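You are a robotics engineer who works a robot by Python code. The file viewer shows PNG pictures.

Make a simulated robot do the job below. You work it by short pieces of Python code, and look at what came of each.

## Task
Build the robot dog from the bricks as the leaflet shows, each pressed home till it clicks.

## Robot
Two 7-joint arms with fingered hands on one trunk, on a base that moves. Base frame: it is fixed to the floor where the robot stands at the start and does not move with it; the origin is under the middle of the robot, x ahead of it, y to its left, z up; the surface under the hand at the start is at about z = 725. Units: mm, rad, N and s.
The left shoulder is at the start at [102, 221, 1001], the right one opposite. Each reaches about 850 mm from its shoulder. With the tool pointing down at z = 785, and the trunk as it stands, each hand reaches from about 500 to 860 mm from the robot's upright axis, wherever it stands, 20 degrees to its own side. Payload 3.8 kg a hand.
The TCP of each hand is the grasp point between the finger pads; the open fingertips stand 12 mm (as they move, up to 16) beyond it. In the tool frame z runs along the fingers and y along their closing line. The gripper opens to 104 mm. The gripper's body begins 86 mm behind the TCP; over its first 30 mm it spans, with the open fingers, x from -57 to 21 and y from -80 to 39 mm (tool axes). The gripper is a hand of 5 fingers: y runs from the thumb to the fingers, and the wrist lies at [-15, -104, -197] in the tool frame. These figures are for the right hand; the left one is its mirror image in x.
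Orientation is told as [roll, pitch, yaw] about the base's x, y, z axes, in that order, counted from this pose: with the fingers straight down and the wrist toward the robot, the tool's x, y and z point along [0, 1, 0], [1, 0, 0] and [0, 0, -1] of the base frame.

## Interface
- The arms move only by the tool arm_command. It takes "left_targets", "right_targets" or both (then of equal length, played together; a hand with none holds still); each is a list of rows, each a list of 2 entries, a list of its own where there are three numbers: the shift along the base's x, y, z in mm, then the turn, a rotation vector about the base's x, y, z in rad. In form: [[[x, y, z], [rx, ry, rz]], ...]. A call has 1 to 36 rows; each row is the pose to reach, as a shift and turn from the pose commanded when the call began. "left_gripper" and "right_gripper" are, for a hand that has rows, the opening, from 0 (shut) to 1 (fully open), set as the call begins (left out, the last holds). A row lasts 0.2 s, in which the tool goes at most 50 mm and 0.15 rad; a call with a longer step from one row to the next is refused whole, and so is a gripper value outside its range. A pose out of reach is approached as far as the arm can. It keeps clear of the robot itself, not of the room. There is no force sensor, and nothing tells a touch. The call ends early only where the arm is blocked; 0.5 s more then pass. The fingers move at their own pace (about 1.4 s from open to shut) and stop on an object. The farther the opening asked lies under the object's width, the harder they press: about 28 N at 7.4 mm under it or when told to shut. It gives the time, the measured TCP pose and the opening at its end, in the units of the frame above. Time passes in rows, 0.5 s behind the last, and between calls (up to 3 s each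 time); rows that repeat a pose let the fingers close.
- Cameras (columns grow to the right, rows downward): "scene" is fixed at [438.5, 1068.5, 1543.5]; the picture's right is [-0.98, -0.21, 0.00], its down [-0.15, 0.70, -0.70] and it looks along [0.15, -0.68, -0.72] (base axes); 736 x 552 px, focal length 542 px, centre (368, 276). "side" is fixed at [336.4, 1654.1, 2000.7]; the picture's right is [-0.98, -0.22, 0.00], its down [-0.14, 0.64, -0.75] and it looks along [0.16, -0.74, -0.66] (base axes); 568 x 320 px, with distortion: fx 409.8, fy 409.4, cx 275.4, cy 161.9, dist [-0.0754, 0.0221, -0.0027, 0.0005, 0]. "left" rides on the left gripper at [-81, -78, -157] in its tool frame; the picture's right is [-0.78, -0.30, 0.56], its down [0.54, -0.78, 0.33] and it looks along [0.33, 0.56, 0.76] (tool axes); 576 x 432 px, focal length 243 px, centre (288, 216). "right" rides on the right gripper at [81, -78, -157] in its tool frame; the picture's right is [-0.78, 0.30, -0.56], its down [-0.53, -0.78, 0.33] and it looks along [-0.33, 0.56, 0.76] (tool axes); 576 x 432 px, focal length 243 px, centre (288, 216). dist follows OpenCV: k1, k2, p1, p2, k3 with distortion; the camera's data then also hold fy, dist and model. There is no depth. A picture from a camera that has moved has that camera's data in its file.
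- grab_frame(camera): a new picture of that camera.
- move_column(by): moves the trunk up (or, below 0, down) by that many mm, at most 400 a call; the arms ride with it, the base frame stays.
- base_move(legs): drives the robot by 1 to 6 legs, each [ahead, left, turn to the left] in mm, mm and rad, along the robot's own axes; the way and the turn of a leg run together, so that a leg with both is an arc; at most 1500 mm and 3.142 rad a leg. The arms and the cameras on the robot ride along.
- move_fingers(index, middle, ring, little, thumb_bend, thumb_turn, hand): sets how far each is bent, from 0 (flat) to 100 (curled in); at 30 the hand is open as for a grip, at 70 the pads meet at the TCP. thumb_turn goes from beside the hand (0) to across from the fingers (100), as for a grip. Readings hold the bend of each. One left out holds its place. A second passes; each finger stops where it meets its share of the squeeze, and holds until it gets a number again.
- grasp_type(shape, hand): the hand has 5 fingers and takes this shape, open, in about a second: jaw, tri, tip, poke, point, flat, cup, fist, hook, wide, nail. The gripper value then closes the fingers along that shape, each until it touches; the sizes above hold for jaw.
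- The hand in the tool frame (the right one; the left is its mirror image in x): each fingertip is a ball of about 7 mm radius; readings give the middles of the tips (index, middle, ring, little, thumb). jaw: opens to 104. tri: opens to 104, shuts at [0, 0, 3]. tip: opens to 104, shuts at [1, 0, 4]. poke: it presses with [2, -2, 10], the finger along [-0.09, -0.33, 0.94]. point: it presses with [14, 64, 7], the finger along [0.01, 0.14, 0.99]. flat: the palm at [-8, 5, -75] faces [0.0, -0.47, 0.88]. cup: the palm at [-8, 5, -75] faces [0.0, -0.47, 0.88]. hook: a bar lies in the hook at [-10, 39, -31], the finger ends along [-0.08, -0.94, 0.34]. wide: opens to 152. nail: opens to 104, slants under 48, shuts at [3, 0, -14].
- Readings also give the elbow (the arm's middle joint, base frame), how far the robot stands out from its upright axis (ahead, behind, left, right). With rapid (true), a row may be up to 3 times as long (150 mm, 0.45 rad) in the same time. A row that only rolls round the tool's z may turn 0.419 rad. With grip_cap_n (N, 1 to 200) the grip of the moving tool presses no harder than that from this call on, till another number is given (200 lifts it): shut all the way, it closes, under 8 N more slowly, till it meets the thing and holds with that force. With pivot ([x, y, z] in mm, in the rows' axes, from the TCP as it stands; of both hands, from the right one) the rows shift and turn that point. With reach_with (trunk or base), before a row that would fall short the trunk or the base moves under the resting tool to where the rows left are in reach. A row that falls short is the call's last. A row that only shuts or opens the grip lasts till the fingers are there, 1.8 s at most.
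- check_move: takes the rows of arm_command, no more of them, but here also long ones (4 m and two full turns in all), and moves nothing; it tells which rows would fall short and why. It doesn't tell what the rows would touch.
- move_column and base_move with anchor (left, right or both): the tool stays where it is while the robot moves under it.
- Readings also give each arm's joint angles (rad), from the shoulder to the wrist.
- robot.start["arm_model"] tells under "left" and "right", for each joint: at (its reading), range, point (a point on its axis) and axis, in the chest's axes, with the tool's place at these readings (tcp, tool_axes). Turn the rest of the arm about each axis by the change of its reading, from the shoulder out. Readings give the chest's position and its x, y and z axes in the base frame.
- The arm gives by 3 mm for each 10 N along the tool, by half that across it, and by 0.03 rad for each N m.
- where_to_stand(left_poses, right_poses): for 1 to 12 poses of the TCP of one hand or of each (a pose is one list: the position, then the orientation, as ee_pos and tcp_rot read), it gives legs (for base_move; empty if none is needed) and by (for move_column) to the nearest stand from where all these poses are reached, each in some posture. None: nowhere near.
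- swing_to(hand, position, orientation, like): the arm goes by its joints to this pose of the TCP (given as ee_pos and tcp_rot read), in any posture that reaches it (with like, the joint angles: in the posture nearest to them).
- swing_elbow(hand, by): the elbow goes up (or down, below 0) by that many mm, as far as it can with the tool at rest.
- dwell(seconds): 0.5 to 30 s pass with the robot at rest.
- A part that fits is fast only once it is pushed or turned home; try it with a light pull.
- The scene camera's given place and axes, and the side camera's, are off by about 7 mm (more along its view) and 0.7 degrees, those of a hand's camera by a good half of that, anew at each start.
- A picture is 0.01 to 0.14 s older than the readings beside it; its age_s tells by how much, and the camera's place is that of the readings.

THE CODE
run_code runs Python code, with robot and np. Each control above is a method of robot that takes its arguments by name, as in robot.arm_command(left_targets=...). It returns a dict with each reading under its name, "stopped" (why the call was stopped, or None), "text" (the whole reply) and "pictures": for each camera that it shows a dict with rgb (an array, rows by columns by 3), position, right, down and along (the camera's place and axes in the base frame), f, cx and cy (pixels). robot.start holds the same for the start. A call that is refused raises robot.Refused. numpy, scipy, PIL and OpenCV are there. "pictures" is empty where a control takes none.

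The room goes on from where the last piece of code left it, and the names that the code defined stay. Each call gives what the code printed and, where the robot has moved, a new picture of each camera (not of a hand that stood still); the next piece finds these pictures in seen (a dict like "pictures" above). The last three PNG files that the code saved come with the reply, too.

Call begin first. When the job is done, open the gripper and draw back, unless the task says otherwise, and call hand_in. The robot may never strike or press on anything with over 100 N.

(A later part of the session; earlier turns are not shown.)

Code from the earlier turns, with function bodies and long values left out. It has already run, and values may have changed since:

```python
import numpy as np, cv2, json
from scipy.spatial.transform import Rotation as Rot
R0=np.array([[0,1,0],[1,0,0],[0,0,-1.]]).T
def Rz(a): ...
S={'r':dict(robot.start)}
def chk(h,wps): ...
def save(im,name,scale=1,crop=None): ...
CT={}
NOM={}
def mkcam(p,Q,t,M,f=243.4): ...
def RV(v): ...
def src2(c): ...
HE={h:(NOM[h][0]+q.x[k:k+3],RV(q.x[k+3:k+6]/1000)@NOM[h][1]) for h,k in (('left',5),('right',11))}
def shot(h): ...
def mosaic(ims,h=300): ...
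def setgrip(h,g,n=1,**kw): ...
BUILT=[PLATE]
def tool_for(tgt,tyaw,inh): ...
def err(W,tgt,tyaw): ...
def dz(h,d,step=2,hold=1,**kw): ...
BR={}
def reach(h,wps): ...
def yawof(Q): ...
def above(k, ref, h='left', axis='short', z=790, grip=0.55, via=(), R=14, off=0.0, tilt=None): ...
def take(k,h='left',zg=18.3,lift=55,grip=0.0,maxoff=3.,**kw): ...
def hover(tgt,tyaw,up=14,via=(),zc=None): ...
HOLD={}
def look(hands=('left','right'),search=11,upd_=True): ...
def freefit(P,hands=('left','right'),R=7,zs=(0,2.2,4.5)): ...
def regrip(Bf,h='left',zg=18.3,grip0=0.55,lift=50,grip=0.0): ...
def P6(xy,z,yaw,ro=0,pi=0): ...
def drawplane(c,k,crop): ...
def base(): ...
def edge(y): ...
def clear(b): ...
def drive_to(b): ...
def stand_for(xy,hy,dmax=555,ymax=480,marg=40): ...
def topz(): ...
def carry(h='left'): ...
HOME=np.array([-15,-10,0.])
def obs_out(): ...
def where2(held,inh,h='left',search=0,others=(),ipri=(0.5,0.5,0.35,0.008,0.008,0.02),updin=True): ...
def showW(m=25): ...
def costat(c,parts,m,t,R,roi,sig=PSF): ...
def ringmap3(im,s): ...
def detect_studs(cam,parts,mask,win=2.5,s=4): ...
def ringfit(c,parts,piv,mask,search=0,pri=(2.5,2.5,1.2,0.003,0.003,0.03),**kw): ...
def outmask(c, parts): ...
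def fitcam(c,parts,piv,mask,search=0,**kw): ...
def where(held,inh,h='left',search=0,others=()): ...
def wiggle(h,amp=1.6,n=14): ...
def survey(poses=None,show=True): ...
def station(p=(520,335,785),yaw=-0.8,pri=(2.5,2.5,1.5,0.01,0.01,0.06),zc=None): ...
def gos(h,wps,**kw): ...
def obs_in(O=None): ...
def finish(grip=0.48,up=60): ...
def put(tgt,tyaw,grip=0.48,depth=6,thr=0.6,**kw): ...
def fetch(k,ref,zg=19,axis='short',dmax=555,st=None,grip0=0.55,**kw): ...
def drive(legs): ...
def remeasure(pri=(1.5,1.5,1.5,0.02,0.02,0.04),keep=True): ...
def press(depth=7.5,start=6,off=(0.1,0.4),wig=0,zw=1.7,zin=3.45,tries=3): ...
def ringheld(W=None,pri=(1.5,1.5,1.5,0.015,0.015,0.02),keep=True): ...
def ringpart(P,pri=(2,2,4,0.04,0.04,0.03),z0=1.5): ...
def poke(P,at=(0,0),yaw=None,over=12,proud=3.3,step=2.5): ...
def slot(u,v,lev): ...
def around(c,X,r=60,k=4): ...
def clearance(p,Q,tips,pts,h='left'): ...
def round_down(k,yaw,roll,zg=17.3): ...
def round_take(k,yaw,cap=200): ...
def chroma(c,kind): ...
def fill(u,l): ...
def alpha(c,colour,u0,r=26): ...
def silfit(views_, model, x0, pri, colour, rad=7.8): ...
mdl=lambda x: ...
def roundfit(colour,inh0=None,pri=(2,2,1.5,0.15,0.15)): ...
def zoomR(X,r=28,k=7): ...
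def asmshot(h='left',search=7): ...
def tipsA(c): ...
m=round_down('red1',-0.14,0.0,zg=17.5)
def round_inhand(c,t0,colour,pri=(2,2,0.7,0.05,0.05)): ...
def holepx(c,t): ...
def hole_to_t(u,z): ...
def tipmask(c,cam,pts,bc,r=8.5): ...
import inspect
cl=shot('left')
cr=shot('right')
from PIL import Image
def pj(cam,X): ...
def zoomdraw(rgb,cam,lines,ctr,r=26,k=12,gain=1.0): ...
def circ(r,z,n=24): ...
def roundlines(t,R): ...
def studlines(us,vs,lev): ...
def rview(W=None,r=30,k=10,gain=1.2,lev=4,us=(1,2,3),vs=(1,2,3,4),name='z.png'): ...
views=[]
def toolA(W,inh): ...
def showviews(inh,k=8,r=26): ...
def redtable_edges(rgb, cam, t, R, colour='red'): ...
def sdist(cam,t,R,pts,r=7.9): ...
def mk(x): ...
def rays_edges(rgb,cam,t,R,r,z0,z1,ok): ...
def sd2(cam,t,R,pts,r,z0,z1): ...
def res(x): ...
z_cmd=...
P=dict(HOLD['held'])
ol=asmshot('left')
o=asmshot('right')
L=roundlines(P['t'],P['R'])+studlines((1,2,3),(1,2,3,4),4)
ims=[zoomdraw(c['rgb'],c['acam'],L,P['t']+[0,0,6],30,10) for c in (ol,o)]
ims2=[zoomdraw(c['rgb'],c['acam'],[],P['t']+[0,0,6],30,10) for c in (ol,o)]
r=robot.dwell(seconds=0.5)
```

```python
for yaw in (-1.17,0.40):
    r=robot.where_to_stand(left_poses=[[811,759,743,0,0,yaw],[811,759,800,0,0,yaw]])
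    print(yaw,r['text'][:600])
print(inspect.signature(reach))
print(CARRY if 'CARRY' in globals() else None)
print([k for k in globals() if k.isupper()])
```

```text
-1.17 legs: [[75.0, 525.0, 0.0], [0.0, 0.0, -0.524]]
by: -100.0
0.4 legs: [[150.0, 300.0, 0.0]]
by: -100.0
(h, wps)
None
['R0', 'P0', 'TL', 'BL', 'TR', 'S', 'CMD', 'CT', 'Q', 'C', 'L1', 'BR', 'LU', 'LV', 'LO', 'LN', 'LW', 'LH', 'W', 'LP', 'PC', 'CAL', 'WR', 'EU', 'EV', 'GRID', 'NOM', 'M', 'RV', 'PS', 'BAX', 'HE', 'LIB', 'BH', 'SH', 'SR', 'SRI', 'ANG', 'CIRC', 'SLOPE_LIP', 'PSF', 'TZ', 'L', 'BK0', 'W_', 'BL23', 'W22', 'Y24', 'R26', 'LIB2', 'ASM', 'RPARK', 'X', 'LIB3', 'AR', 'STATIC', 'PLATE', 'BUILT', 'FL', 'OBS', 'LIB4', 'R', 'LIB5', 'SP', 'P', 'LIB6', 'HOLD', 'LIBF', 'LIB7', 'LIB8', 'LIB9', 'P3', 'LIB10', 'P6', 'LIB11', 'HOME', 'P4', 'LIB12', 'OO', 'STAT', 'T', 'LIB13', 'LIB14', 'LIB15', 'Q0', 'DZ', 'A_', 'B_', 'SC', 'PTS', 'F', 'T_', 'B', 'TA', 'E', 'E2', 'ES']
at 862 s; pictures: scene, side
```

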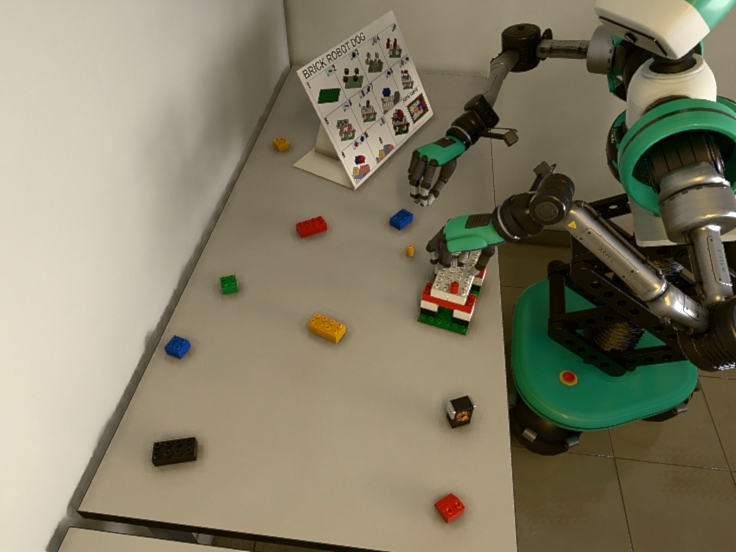

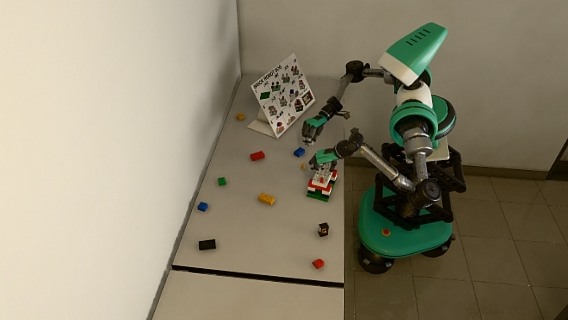

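```python
import re
def src(name):
    last=None
    for k in ['LIB']+['LIB%d'%i for i in range(2,16)]+['LIBF']:
        s=globals().get(k)
        if isinstance(s,str):
            for m in re.finditer(r'^def %s\(.*?(?=^\S|\Z)'%name,s,flags=re.S|re.M):
                last=(k,m.group(0))
    return last
for n in ['fetch','above','take','stand_for','drive_to','carry','station','hover','go','gos','reach','chk']:
    s=src(n); print('#',n,s[0] if s else None); print(s[1] if s else '')
```

```text
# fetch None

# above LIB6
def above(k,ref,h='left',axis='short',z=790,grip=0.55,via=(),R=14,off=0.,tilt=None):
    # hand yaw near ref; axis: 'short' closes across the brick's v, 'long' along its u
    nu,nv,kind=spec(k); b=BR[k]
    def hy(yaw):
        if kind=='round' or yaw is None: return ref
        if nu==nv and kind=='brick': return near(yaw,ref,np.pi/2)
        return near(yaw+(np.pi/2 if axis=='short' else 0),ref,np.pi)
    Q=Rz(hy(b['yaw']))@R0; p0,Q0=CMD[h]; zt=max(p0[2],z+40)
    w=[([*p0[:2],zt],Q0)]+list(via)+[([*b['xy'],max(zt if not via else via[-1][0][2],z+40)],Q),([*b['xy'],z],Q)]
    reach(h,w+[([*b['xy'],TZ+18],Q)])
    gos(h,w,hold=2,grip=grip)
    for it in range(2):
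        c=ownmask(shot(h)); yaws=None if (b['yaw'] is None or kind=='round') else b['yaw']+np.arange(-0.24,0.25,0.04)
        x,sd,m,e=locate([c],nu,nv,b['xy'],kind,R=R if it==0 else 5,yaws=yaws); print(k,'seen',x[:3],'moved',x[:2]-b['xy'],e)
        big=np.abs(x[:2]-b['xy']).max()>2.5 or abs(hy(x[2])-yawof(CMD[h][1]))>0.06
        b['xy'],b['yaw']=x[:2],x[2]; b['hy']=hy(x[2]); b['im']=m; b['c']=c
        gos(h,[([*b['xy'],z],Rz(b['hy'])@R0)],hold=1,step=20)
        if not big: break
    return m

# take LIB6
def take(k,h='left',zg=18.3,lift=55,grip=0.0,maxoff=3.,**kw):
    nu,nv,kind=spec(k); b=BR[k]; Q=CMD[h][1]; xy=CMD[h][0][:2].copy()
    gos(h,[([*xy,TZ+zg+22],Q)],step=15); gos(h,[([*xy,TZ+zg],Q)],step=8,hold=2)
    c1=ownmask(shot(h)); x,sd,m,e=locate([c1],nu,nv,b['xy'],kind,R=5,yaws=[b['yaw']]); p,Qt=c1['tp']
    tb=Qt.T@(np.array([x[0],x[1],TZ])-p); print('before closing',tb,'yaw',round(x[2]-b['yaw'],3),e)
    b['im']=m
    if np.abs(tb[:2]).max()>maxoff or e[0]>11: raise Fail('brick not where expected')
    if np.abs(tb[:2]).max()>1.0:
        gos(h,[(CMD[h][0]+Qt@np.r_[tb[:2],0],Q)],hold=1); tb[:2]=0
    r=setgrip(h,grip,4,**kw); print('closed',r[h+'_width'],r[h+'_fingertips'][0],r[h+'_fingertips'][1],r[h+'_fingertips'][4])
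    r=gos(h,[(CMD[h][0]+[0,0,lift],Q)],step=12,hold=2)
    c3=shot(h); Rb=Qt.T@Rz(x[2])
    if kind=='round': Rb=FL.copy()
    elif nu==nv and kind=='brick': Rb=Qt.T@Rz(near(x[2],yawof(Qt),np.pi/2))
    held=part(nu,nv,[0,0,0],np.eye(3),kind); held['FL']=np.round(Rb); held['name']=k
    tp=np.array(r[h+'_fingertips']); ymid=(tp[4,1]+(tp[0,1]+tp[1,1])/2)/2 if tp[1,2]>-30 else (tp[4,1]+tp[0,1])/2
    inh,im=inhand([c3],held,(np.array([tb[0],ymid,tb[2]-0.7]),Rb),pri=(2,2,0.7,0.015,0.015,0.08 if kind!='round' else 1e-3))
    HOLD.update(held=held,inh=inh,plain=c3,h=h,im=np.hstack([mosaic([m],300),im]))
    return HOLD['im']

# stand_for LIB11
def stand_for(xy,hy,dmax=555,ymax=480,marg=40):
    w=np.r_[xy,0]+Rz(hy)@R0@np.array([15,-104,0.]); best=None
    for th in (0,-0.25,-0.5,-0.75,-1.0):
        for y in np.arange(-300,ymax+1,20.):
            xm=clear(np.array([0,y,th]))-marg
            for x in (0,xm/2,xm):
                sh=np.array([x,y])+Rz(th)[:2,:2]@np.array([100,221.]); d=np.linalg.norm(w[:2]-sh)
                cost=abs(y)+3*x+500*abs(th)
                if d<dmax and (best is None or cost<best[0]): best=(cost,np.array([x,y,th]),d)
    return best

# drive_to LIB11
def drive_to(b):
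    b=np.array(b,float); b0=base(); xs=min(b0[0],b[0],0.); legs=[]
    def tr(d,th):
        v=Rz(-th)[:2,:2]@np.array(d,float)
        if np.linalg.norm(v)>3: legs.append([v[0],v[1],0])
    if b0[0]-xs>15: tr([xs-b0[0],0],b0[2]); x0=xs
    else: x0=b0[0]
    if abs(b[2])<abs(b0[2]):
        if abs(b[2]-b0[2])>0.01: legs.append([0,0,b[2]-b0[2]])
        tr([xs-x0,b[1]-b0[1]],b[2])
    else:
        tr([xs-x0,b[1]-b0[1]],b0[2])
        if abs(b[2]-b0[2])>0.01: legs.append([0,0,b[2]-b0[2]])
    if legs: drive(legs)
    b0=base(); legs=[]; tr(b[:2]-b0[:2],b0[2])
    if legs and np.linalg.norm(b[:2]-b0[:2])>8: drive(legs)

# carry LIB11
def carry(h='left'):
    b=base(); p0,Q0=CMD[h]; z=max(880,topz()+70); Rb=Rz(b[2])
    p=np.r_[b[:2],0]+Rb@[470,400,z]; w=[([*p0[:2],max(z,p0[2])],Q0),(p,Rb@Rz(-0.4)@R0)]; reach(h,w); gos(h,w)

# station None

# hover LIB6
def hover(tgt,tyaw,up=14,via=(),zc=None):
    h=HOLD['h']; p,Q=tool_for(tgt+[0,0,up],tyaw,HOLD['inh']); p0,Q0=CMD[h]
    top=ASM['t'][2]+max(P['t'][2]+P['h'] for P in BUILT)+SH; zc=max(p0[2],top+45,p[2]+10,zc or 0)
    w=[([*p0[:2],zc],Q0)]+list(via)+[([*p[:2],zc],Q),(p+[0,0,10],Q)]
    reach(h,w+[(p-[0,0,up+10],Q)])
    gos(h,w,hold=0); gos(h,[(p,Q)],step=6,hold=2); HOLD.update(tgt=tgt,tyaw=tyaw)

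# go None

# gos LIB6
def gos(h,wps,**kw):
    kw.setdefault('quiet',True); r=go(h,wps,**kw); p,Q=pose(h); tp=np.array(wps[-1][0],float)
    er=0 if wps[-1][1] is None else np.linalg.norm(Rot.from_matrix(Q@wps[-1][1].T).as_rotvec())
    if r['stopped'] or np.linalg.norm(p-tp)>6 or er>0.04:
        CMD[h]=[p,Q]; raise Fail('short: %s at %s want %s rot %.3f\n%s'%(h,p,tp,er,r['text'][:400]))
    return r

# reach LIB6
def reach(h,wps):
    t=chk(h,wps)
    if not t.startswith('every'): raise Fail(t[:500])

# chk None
at 862 s; pictures: none, as the robot has not moved
```

```python
for n in ['press','put','release','finish','check_last','remeasure','ringheld','servo','where','obs_in','obs_out','obs_pose','asmshot','more','wiggle','locate']:
    s=src(n); print('#',n,s[0] if s else None); print(s[1] if s else '')
```

```text
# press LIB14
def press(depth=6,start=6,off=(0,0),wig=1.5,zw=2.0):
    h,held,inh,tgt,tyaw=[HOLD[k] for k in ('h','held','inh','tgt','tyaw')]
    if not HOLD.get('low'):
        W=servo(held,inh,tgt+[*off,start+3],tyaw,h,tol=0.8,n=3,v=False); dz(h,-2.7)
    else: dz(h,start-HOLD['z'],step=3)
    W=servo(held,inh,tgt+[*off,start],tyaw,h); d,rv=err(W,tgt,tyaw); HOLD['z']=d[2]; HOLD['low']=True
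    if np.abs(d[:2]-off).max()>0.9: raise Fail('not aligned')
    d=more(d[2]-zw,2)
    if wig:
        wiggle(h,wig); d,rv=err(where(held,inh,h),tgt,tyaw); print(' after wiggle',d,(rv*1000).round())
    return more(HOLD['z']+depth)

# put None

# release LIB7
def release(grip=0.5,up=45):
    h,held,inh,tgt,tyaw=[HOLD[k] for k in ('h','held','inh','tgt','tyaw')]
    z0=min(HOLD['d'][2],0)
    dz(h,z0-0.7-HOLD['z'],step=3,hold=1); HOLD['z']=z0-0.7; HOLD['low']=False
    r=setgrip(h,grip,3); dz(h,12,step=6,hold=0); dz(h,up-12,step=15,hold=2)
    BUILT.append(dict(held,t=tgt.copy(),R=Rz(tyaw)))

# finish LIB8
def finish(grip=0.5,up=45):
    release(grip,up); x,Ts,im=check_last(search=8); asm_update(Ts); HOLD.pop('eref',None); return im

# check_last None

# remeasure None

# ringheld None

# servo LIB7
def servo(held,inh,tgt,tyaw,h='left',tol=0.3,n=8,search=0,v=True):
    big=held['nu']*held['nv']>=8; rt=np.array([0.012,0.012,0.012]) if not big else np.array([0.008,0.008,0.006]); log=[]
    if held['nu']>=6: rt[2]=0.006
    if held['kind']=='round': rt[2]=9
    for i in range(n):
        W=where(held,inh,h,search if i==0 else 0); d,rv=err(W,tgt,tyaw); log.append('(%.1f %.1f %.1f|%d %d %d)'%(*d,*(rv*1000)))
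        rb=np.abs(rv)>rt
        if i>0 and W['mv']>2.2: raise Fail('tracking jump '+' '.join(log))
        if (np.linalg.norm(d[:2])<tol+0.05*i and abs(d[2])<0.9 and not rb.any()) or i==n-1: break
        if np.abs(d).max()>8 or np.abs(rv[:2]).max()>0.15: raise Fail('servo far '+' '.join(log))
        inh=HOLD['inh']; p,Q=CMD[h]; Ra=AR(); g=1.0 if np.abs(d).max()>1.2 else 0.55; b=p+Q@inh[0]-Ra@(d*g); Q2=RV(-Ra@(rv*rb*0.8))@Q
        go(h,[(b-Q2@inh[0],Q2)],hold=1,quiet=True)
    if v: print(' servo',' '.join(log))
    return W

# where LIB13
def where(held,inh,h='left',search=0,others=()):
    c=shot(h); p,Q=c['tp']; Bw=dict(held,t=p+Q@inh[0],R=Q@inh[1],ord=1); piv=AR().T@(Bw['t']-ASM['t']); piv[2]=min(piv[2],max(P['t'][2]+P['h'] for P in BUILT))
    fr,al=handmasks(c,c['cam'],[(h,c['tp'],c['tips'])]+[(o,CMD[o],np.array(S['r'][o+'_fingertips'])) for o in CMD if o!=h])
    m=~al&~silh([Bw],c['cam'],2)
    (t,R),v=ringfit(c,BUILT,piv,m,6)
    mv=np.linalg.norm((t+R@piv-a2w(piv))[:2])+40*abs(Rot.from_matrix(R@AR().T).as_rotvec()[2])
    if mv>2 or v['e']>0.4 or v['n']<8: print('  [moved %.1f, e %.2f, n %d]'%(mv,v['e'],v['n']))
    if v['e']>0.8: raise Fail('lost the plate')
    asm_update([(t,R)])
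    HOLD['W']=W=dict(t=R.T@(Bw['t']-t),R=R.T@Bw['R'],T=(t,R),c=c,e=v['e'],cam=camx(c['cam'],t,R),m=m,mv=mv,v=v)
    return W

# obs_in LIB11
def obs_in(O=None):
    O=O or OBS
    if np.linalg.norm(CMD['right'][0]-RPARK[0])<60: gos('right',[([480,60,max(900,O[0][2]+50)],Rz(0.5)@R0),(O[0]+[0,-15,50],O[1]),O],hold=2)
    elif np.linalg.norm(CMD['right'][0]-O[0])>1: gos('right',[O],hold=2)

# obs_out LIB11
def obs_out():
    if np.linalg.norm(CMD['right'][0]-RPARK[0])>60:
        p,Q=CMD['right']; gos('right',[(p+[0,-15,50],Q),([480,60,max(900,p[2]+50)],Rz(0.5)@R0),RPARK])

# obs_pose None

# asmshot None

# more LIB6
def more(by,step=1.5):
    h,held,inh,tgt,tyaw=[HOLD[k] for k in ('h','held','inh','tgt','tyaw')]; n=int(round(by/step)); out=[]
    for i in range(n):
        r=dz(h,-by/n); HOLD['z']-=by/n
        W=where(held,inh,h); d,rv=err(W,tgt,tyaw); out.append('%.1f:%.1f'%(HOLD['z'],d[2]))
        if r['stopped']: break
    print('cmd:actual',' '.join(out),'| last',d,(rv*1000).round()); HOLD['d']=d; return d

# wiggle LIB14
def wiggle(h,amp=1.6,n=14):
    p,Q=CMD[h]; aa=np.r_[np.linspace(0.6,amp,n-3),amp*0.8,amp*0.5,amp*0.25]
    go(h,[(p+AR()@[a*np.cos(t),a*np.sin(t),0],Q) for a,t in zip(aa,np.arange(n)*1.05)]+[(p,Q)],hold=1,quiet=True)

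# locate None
at 862 s; pictures: none, as the robot has not moved
```

```python
print(topz())
obs_out(); carry()
drive_to((36,480,-0.75))
print(base())
Q=Rz(-1.174)@R0; xy=BR['blk24']['xy']
print(chk('left',[([*xy,860],Q),([*xy,790],Q),([*xy,743],Q)]))
```

```text
832.9
base [-10.2  470.5   -0.77] clear 89 None
base [ 34.7  478.9   -0.77] clear 43 None
[ 34.7  478.9   -0.77]
every row is in reach
left fingertips at the last pose, as now bent (base frame): [[815.0, 730.0, 737.0], [831.0, 737.0, 738.0], [833.0, 775.0, 797.0], [842.0, 781.0, 804.0], [801.0, 785.0, 739.0]]
at 873 s; pictures: scene, right, left, side
```

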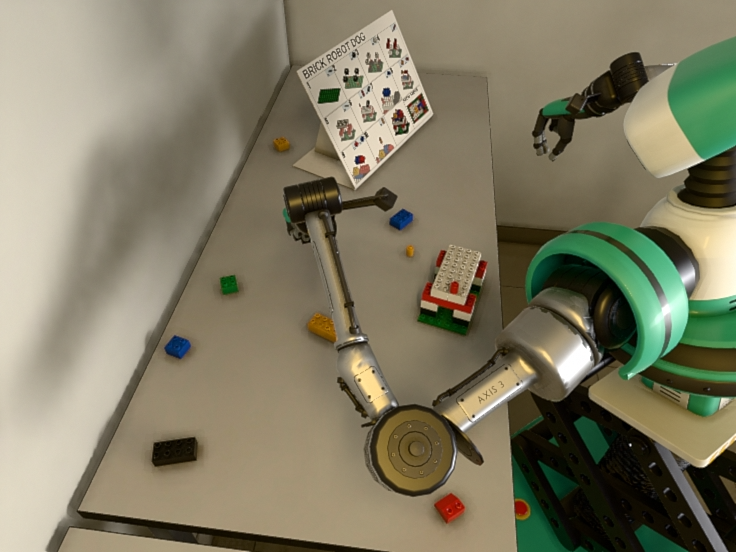

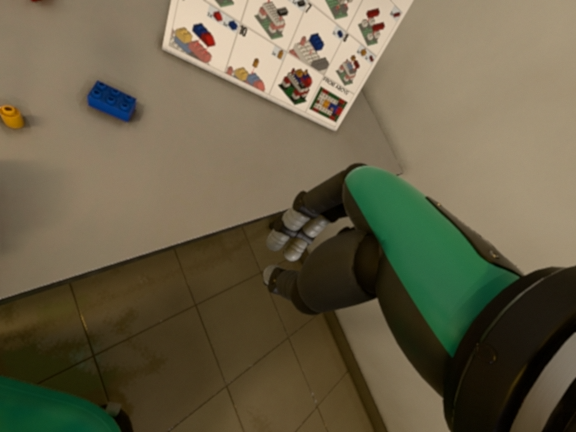

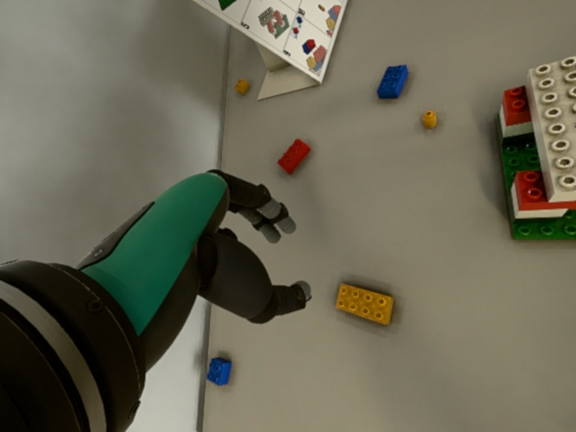

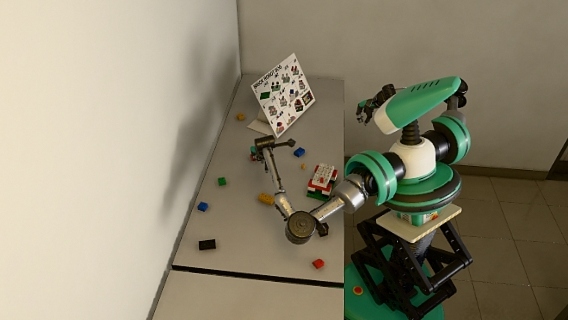

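```python
m=above('blk24',-1.17)
save(mosaic([m],500),'z.png') if False else Image.fromarray(m).save('z.png')
```

```text
Traceback (most recent call last):
  File "code142", line 1, in <module>
    m=above('blk24',-1.17)
  File "code17", line 19, in shot
    c['tips']=np.array(S['r'][h+'_fingertips']); c['tp']=src2(c); c['cam']=mkcam(*c['tp'],*HE[h]); c['cam']['rgb']=c['rgb']; return c
                                                         ~~~~^^^
  File "code17", line 2, in src2
    def src2(c): return src(c,0.35,0.38,(0.35,0.5))
                        ~~~^^^^^^^^^^^^^^^^^^^^^^^^
TypeError: src() takes 1 positional argument but 4 were given
at 876 s; pictures: scene, left, side
```

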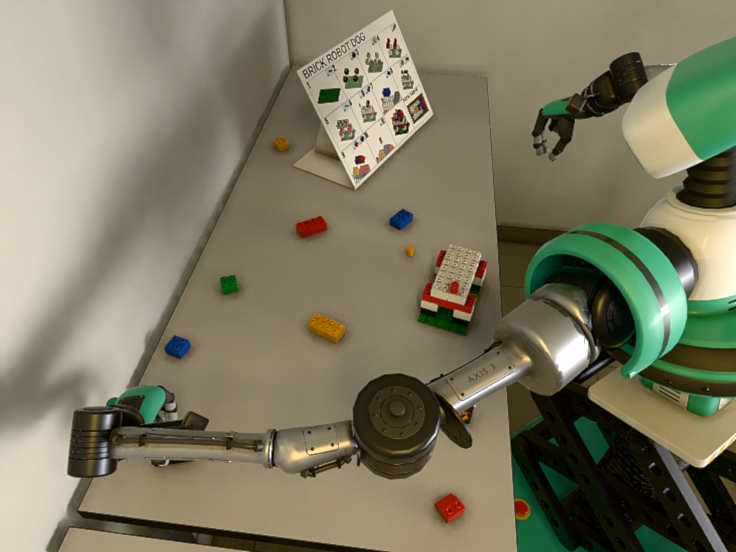

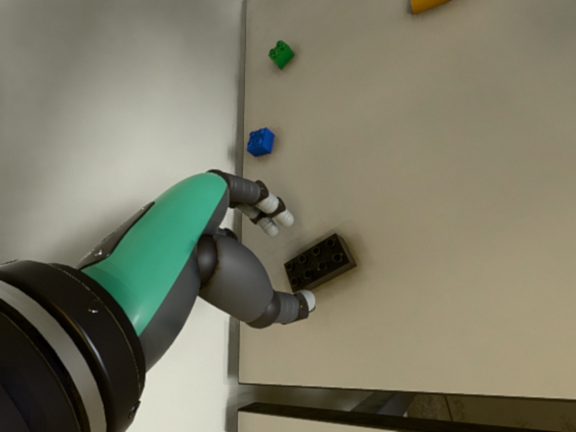

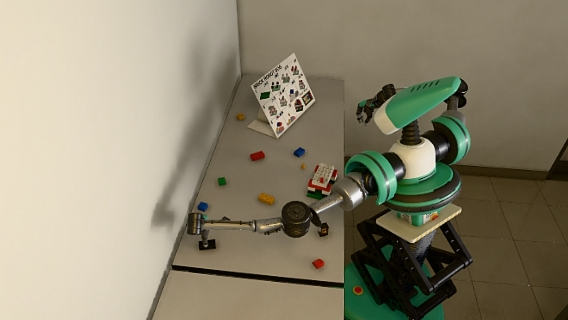

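```python
getsrc=src
print(getsrc('src'))
import types
mine={'pj','zoomdraw','circ','roundlines','both','studlines','rview','toolA','showviews','redtable_edges','sdist','mk','res','sc','rays_edges','sd2','views','E','L','TR','P','Q','R','W','TA','s','hp','hu','ra','rb','re','src','E2','ES','t','tp','Rt','o','ol','cl','cr','ims','p0','p1','xy','m','r','e','d','a','b','s_','h_','n','dm','yaw','fn','pt','inh0','inhf','Tp'}
import dis
def gl(code):
    out={i.argval for i in dis.get_instructions(code) if i.opname=='LOAD_GLOBAL'}
    for c_ in code.co_consts:
        if isinstance(c_,types.CodeType): out|=gl(c_)
    return out
for k_,v_ in list(globals().items()):
    if isinstance(v_,types.FunctionType) and v_.__globals__ is globals() and k_ not in mine:
        x_=gl(v_.__code__)&mine
        if x_: print(k_,v_.__code__.co_filename,x_)
shots=[W_['c'] for W_,o_ in views]+[o_ for W_,o_ in views]+[cl,cr,ol,o,HOLD['plain']]+[b_['c'] for b_ in BR.values() if 'c' in b_]
print(len(shots))
np.set_printoptions(precision=3,suppress=True,linewidth=170)
for c in shots[:14]:
    (pc,Qc),(pm,Qm),(pt_,Qt)=c['cmd'],c['meas'],c['tp']
    print(c['hand'],pm-pc,pt_-pc,'|',Rot.from_matrix(Qm@Qc.T).as_rotvec()*1000,Rot.from_matrix(Qt@Qc.T).as_rotvec()*1000)
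```

```text
None
bares code14 {'views'}
runba code16 {'views', 'src', 's'}
src2 code17 {'src'}
f code17 {'views'}
getsrc code139 {'re'}
22
left [ 0.361  0.017 -0.559] [0.278 0.624 0.299] | [ 0.313 -1.613 -0.76 ] [ 0.491 -1.294  0.221]
left [ 0.761 -0.883 -1.159] [ 0.51  -0.333 -0.839] | [-0.108 -4.621 -4.735] [ 1.042 -2.957 -3.565]
left [ 0.461  0.417 -1.059] [ 0.206  0.076 -0.154] | [-1.697 -4.532  0.361] [-1.596 -4.974  0.246]
right [-0.436 -0.952 -1.267] [-0.008 -0.068 -1.061] | [-2.368  1.768 -0.182] [-1.035  0.8    1.138]
right [-0.436 -1.152 -1.067] [-0.032 -0.222 -0.941] | [-2.368  1.768 -0.182] [-1.019  0.699  1.05 ]
right [-0.536 -0.952 -1.067] [-0.105 -0.073 -0.9  ] | [-1.809  2.425  3.316] [-0.9    0.856  2.358]
left [ 0.475 -0.339  0.006] [0.547 0.099 0.519] | [-1.183  1.588  0.252] [ 0.414  1.479 -0.053]
right [-0.636 -0.952 -0.967] [-0.176 -0.105 -0.821] | [-2.17   0.461 -1.68 ] [-0.952  0.15   0.611]
left [ 0.596 -1.427 -0.308] [ 0.392 -0.658 -0.157] | [ 2.696 -2.412  0.237] [ 2.244 -3.05  -0.206]
right [-1.036 -0.352 -0.967] [-0.273  0.094 -0.861] | [-2.171  0.458  0.32 ] [-1.003  0.137  1.244]
left [-0.915  0.105 -0.15 ] [-0.532  0.411 -0.1  ] | [-1.74  -0.161  1.099] [-0.189 -0.872  1.552]
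left [-0.072  1.649 -0.77 ] [ 0.175  1.191 -0.514] | [ 1.768  1.333 -1.331] [ 1.671 -0.093 -1.369]
left [ 0.474 -1.399  0.6  ] [ 0.356 -0.891  0.08 ] | [ 2.949 -2.881 -0.352] [ 2.106 -2.348 -0.105]
left [-2.663  1.029 -1.47 ] [-1.643  0.762 -0.833] | [ 0.045 -6.261 -5.683] [-0.268 -4.617 -5.2  ]
at 876 s; pictures: none, as the robot has not moved
```

```python
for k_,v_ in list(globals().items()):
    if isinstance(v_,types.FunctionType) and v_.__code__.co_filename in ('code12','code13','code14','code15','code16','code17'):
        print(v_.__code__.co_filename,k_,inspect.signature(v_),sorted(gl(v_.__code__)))
print(NOM); print(HE)
print(type(CT), CT if not isinstance(CT,dict) else list(CT.keys()))
```

```text
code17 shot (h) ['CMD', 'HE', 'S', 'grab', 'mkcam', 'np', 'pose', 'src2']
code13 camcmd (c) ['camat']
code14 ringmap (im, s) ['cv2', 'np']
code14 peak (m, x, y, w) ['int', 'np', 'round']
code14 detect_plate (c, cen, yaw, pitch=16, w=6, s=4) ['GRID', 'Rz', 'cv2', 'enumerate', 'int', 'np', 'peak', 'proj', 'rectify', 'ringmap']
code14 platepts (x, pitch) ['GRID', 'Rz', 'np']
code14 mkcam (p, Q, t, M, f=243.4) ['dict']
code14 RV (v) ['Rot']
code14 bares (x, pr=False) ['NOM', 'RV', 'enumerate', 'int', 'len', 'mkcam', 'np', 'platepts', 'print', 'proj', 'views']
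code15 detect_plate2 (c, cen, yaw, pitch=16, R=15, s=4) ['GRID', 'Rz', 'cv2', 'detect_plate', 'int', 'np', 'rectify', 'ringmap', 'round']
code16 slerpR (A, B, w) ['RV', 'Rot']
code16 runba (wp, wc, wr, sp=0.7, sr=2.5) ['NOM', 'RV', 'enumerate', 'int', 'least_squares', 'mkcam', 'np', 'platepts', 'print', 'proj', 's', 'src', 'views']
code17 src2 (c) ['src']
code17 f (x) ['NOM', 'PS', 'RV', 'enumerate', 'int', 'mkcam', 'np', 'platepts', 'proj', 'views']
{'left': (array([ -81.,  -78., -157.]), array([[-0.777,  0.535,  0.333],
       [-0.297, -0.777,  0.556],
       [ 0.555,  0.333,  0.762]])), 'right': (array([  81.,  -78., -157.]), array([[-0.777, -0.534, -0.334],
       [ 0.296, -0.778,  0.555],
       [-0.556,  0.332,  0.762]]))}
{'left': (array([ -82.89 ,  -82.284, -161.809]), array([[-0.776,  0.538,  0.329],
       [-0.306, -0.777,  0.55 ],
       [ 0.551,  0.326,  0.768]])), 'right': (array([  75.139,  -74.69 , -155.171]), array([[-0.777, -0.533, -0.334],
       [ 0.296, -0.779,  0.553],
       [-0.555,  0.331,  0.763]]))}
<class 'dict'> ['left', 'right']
at 876 s; pictures: none, as the robot has not moved
```

```python
def camtool(c):
    t_,M_=NOM[c['hand']]; Cm=np.c_[c['right'],c['down'],c['along']]
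    U,_,Vt=np.linalg.svd(Cm@M_.T); Qk=U@Vt
    return np.array(c['position']),Qk,t_
rvv=lambda A:Rot.from_matrix(A).as_rotvec()
A_r=[];b_r=[]
for c in shots:
    (pc,Qc),(pm,Qm),(pt_,Qt)=c['cmd'],c['meas'],c['tp']; pk,Qk,t_=camtool(c)
    A_r.append(np.c_[rvv(Qm@Qc.T),rvv(Qk@Qc.T)]); b_r.append(rvv(Qt@Qc.T))
A_r=np.vstack(A_r); b_r=np.concatenate(b_r); x_=np.linalg.lstsq(A_r,b_r,rcond=None)[0]; print(x_,np.abs(A_r@x_-b_r).max())
for nm in ('Qt','Qk','Qc','Qm'):
    A_p=[];b_p=[]
    for c in shots:
        (pc,Qc),(pm,Qm),(pt_,Qt)=c['cmd'],c['meas'],c['tp']; pk,Qk,t_=camtool(c)
        A_p.append(np.c_[pm-pc,pk-dict(Qt=Qt,Qk=Qk,Qc=Qc,Qm=Qm)[nm]@t_-pc]); b_p.append(pt_-pc)
    A_p=np.vstack(A_p); b_p=np.concatenate(b_p); y_=np.linalg.lstsq(A_p,b_p,rcond=None)[0]; print(nm,y_,np.abs(A_p@y_-b_p).max())
```

```text
[0.35 0.5 ] 8.829742492721948e-16
Qt [0.326 0.398] 0.14311177929591223
Qk [0.35 0.38] 1.318944953254686e-13
Qc [0.349 0.338] 0.3672780501280606
Qm [0.32  0.397] 0.39047993672984016
at 876 s; pictures: none, as the robot has not moved
```

```python
def src(c,wp,wc,wr):
    (pc,Qc),(pm,Qm)=c['cmd'],c['meas']; pk,Qk,t_=camtool(c)
    return pc+wp*(pm-pc)+wc*(pk-Qk@t_-pc), RV(wr[0]*Rot.from_matrix(Qm@Qc.T).as_rotvec()+wr[1]*Rot.from_matrix(Qk@Qc.T).as_rotvec())@Qc
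print(max(np.abs(src2(c)[0]-c['tp'][0]).max()+np.abs(src2(c)[1]-c['tp'][1]).max() for c in shots))
np.set_printoptions(precision=2,suppress=True,linewidth=170)
m=above('blk24',-1.17)
Image.fromarray(mosaic([m],500)).save('z.png')
```

```text
1.1459062865259995e-13
blk24 seen [811.21 756.84   0.38] moved [ 0.44 -1.9 ] [3.4]
at 879 s; pictures: scene, left, side, z.png
```

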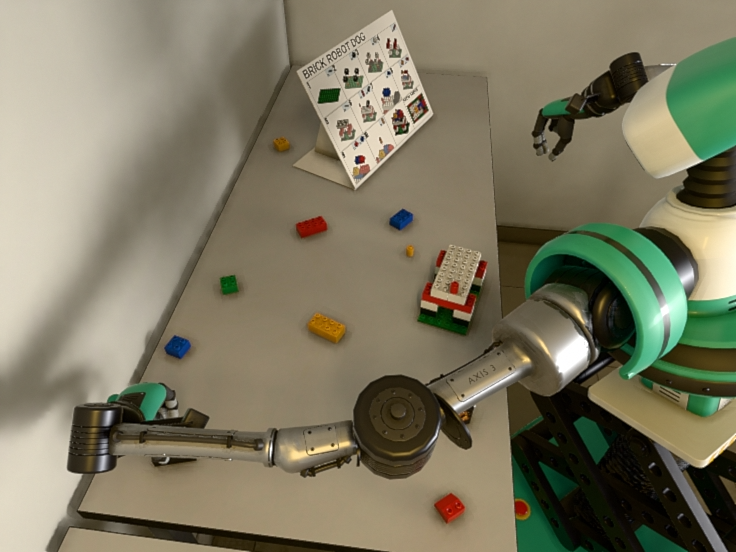

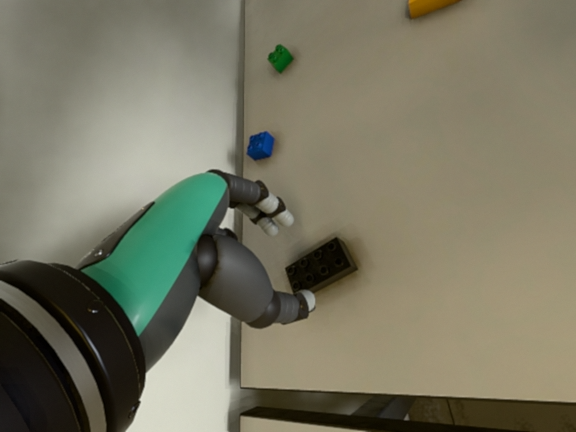

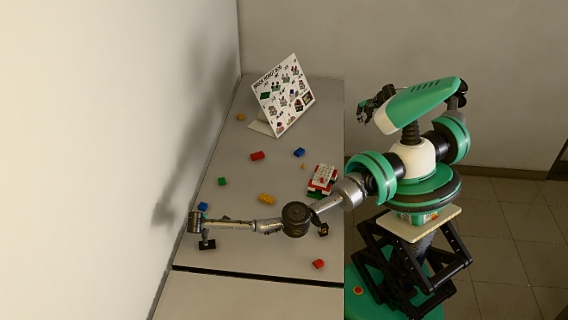

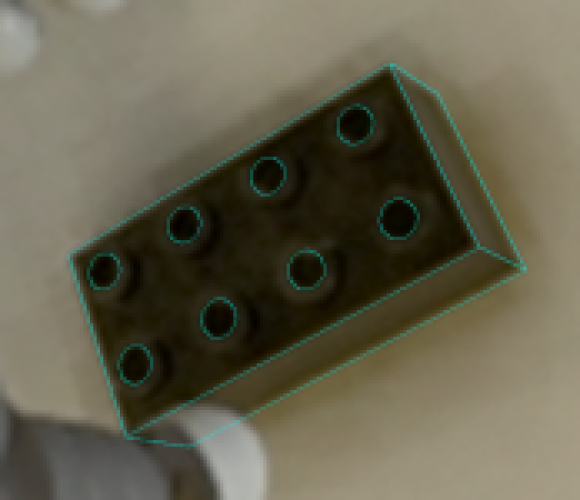

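```python
im=take('blk24',zg=19)
Image.fromarray(im).save('z.png')
print(HOLD['inh'],HOLD['held']['FL'])
```

```text
before closing [-0.66 -0.03 19.34] yaw 0.003 [2.8]
closed 18.8 [-9.0, 17.8, 4.9] [7.7, 18.4, 3.8] [-0.1, -23.5, 3.6]
in hand [ 0.41 -1.91 19.51] rot mrad [-2. 22. 71.] sd [0.13 0.21 0.4 ] [10.  8.  6.] e [1.1]
(array([ 0.41, -1.91, 19.51]), array([[ 1.  ,  0.07, -0.02],
       [ 0.07, -1.  , -0.  ],
       [-0.02,  0.  , -1.  ]])) [[ 1.  0.  0.]
 [ 0. -1.  0.]
 [ 0. -0. -1.]]
at 885 s; pictures: scene, left, side, z.png
```

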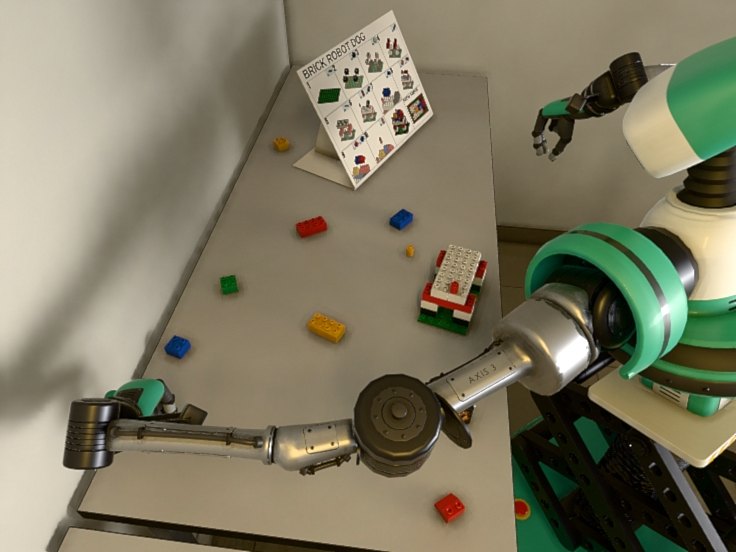

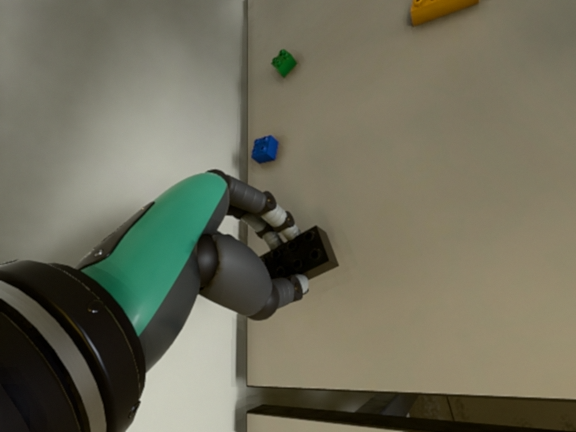

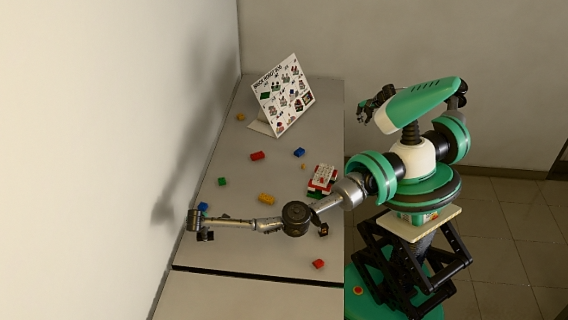

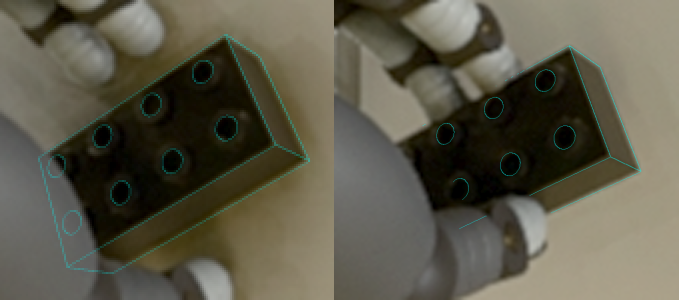

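```python
carry(); drive_to(HOME); obs_in()
im=station(p=(548,345,835),yaw=-0.8)
print(type(im))
if isinstance(im,np.ndarray): Image.fromarray(im).save('z.png')
print(HOLD['inh'])
```

```text
base [-20.2    4.2   -0.02] clear 153 None
base [-14.7  -11.4   -0.02] clear 149 None
inh [ 0.41 -1.91 19.51] -> [ 2.13 -2.23 18.55] rot [19. 23. 30.] e [1.0, 10.0, 0.1, 6.6] [[0.0, 0.0, -0.6], [-0.4, 0.9, -1.4]]
<class 'numpy.ndarray'>
(array([ 2.13, -2.23, 18.55]), array([[ 1.  ,  0.03, -0.02],
       [ 0.03, -1.  ,  0.02],
       [-0.02, -0.02, -1.  ]]))
at 900 s; pictures: scene, right, left, side, z.png
```

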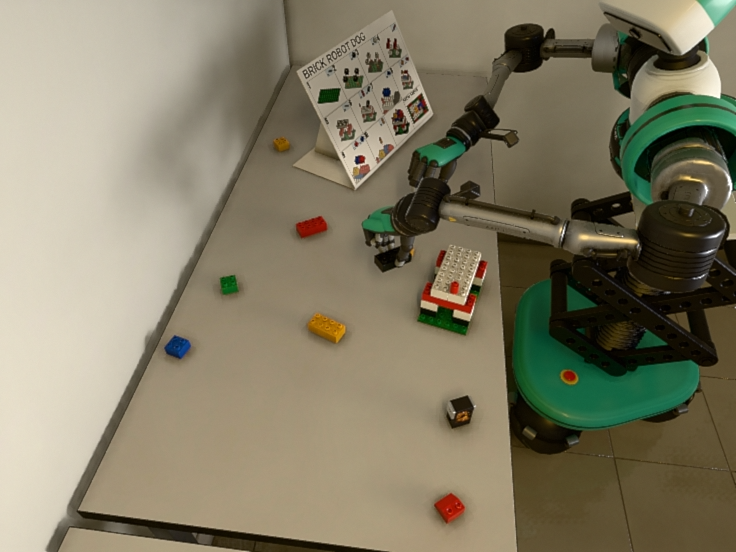

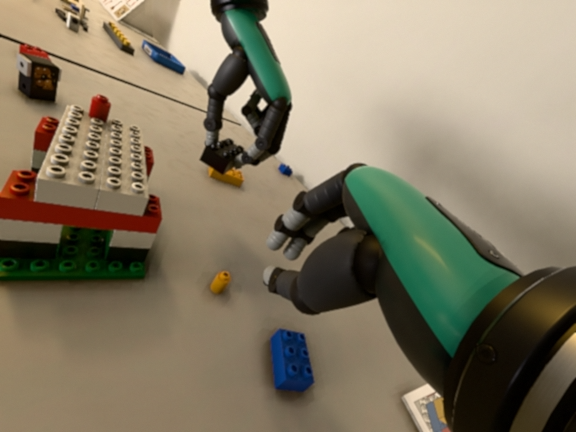

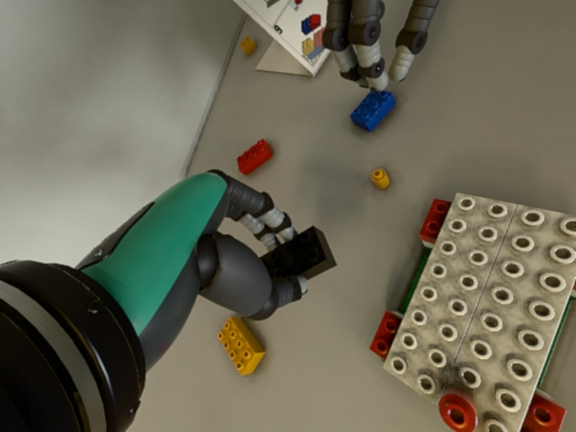

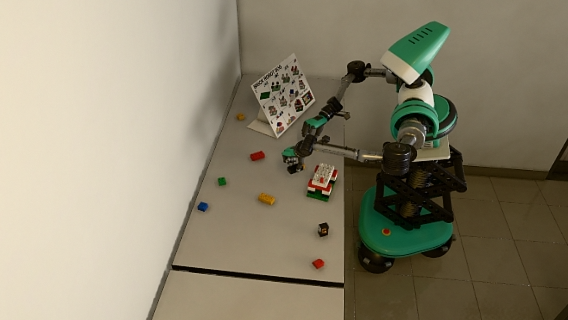

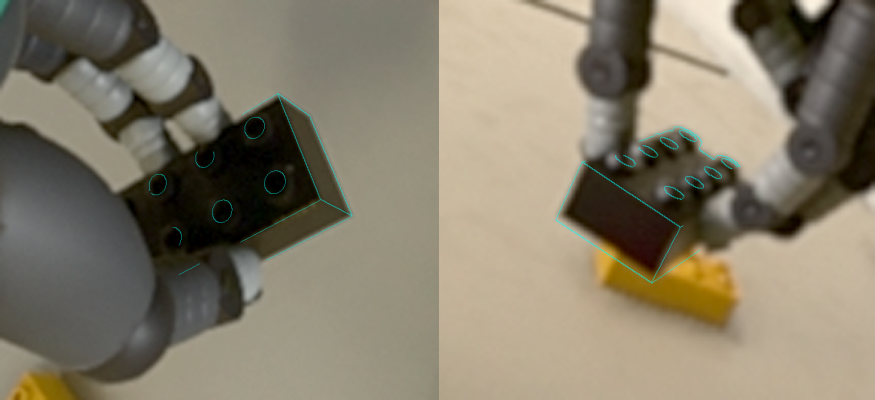

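```python
tgt=slot(7.5,2.5,4)
print(yawof(tool_for(tgt,np.pi/2,HOLD['inh'])[1]))
hover(tgt,np.pi/2,up=14)
im=remeasure()
Image.fromarray(im).save('z.png')
print(HOLD['inh'])
```

```text
-1.6861290452754059
brick-target [-1.38  0.6  14.71] rot mrad [ 11.  26. -94.] sd [0.1  0.04 0.07] dx [ 0.43 -1.07  0.02] e [4.8, 11.4, 0.2, 4.8] asm [[-0.6, 0.6, -0.5, -1], [-0.3, 0.4, -0.7, -1]]
inh [ 2.13 -2.23 18.55] -> [ 1.22 -2.27 18.54]
(array([ 1.22, -2.27, 18.54]), array([[ 0.99,  0.12, -0.04],
       [ 0.13, -0.99,  0.05],
       [-0.03, -0.06, -1.  ]]))
at 904 s; pictures: scene, left, side, z.png
```

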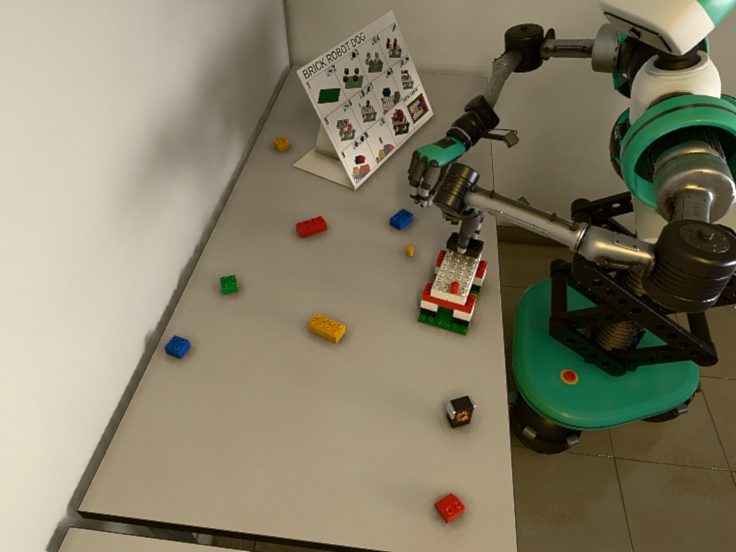

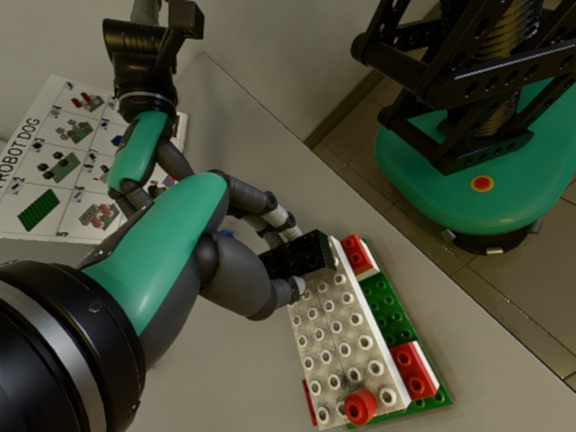

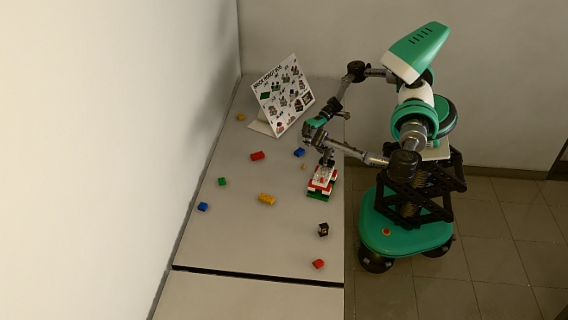

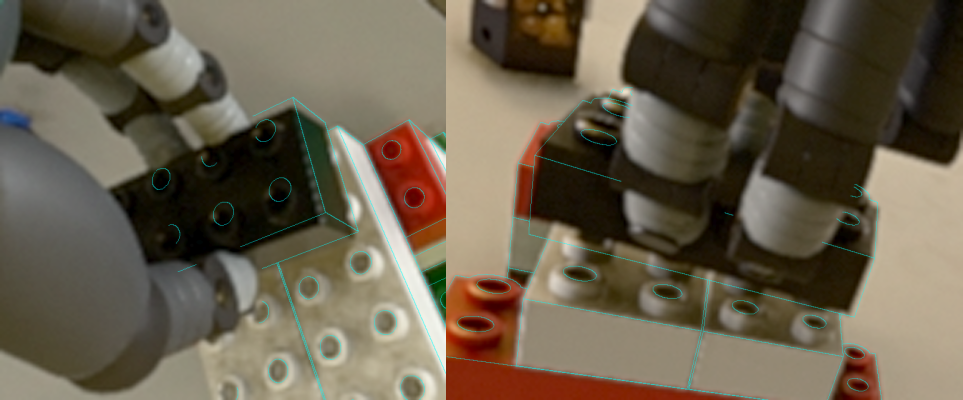

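```python
def bricklines(Pd,t,R,holes=True):
    a,b,h=Pd['nu']*8-0.1,Pd['nv']*8-0.1,Pd['h']
    top=np.array([[-a,-b,h],[a,-b,h],[a,b,h],[-a,b,h],[-a,-b,h]]); bot=top*[1,1,0]
    Ls=[top,bot]+[np.array([top[i],bot[i]]) for i in range(4)]
    if holes:
        for i in range(Pd['nu']):
            for j in range(Pd['nv']):
                Ls.append(circ(2.6,h+4.5)+[(i-(Pd['nu']-1)/2)*16,(j-(Pd['nv']-1)/2)*16,0])
    return [l@R.T+t for l in Ls]
def gam(rgb,g=0.5): return (255*(rgb/255.)**g).astype(np.uint8)
toolcam=lambda h='left': mkcam(np.zeros(3),np.eye(3),*HE[h])
inhA=(np.array([0.41,-1.91,19.51]),RV(np.array([-2,22,71])/1000)@HOLD['held']['FL'])
inhB=(np.array([2.13,-2.23,18.55]),RV(np.array([19,23,30])/1000)@HOLD['held']['FL'])
cn=shot('left'); tc=toolcam()
rows=[]
for c in (HOLD['plain'],cn):
    rows.append(np.hstack([zoomdraw(gam(c['rgb']),tc,bricklines(HOLD['held'],*i_) if i_ else [],np.array([-8,-2,6.]),r=42,k=6,gain=1.3) for i_ in (None,inhA,inhB)]))
Image.fromarray(np.vstack(rows)).save('z.png')
print(HOLD['plain']['tp'][0])
```

```text
[547.42 345.46 834.28]
at 904 s; pictures: z.png
```

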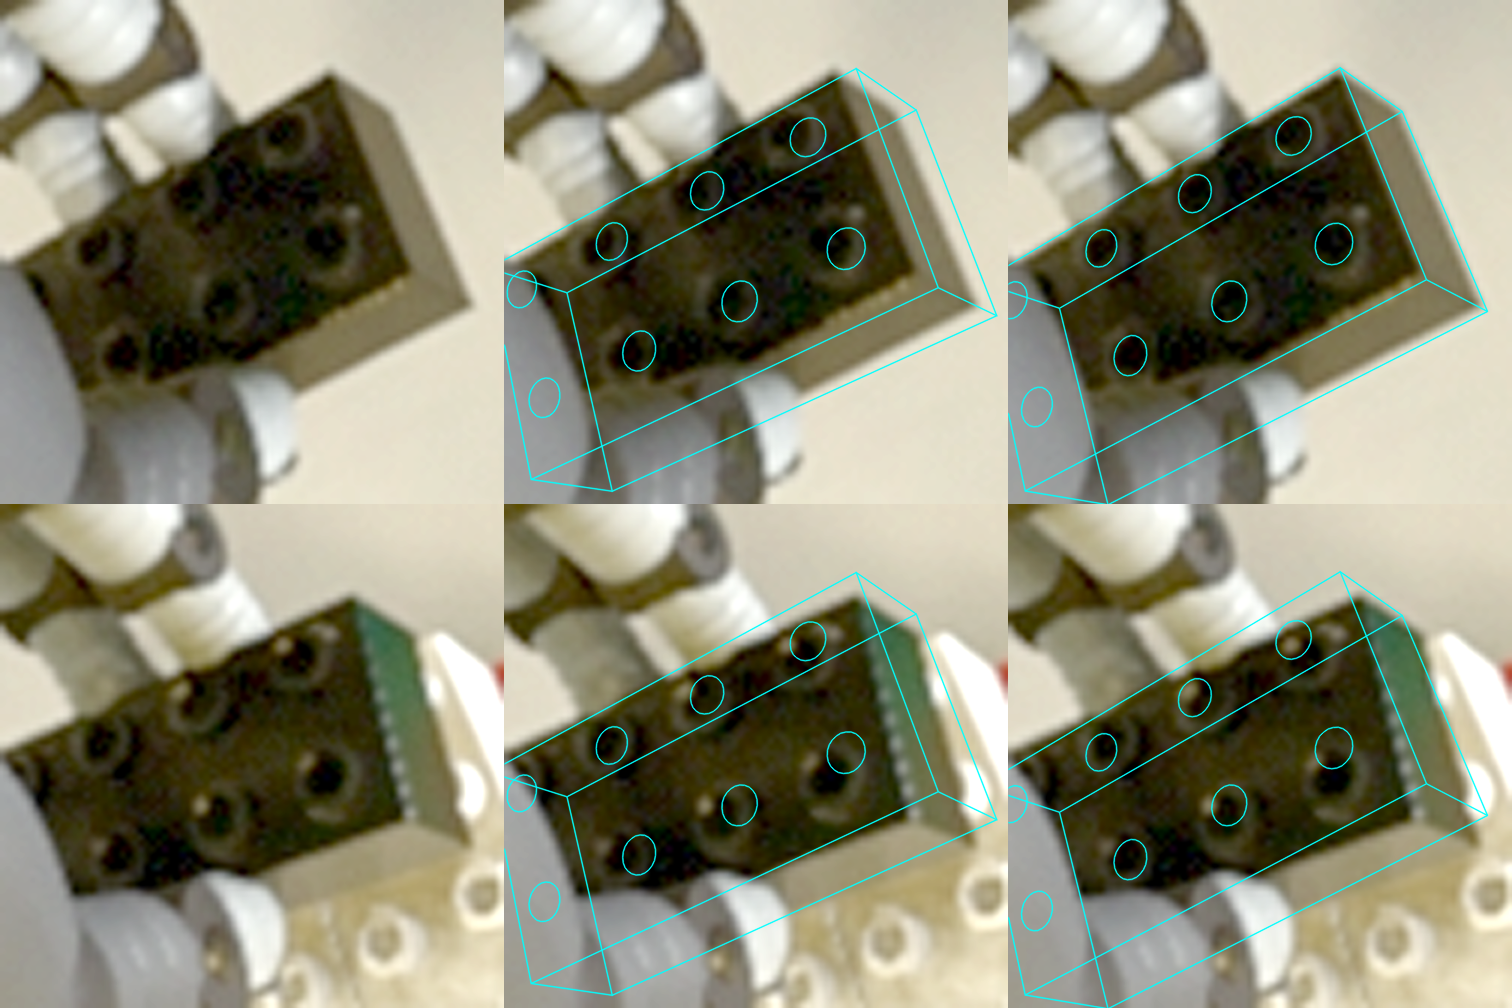

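```python
cs_=[]
for i in range(3):
    r=robot.dwell(seconds=1.5); S['r']=r
    print(r['left_width'],r['left_bend'],r['left_fingertips'])
    cs_.append(shot('left'))
print(HOLD['plain']['tips'])
Image.fromarray(np.hstack([zoomdraw(gam(c['rgb']),tc,bricklines(HOLD['held'],*HOLD['inh']),np.array([-8,-2,6.]),r=42,k=6,gain=1.3) for c in cs_])).save('z.png')
```

```text
18.7 [62.0, 64.0, 100.0, 100.0, 58.0, 99.0] [[-7.4, 17.0, 4.0], [8.0, 14.3, 2.3], [24.7, -4.4, -66.3], [36.9, -7.0, -69.9], [-5.6, -22.8, 2.8]]
19.4 [62.0, 62.0, 100.0, 100.0, 58.0, 100.0] [[-7.4, 17.0, 4.0], [8.8, 17.4, 3.8], [24.7, -4.4, -66.3], [36.9, -7.0, -69.9], [0.5, -22.8, 2.9]]
18.2 [63.0, 61.0, 100.0, 100.0, 58.0, 100.0] [[-9.9, 16.4, 3.4], [6.7, 19.0, 3.9], [24.7, -4.4, -66.3], [36.9, -7.0, -69.9], [4.1, -22.1, 3.2]]
[[ -8.   17.1   3.8]
 [ 10.1  17.6   4.6]
 [ 24.7  -4.4 -66.3]
 [ 36.9  -7.  -69.9]
 [  1.4 -23.    3.5]]
at 908 s; pictures: scene, side, z.png
```

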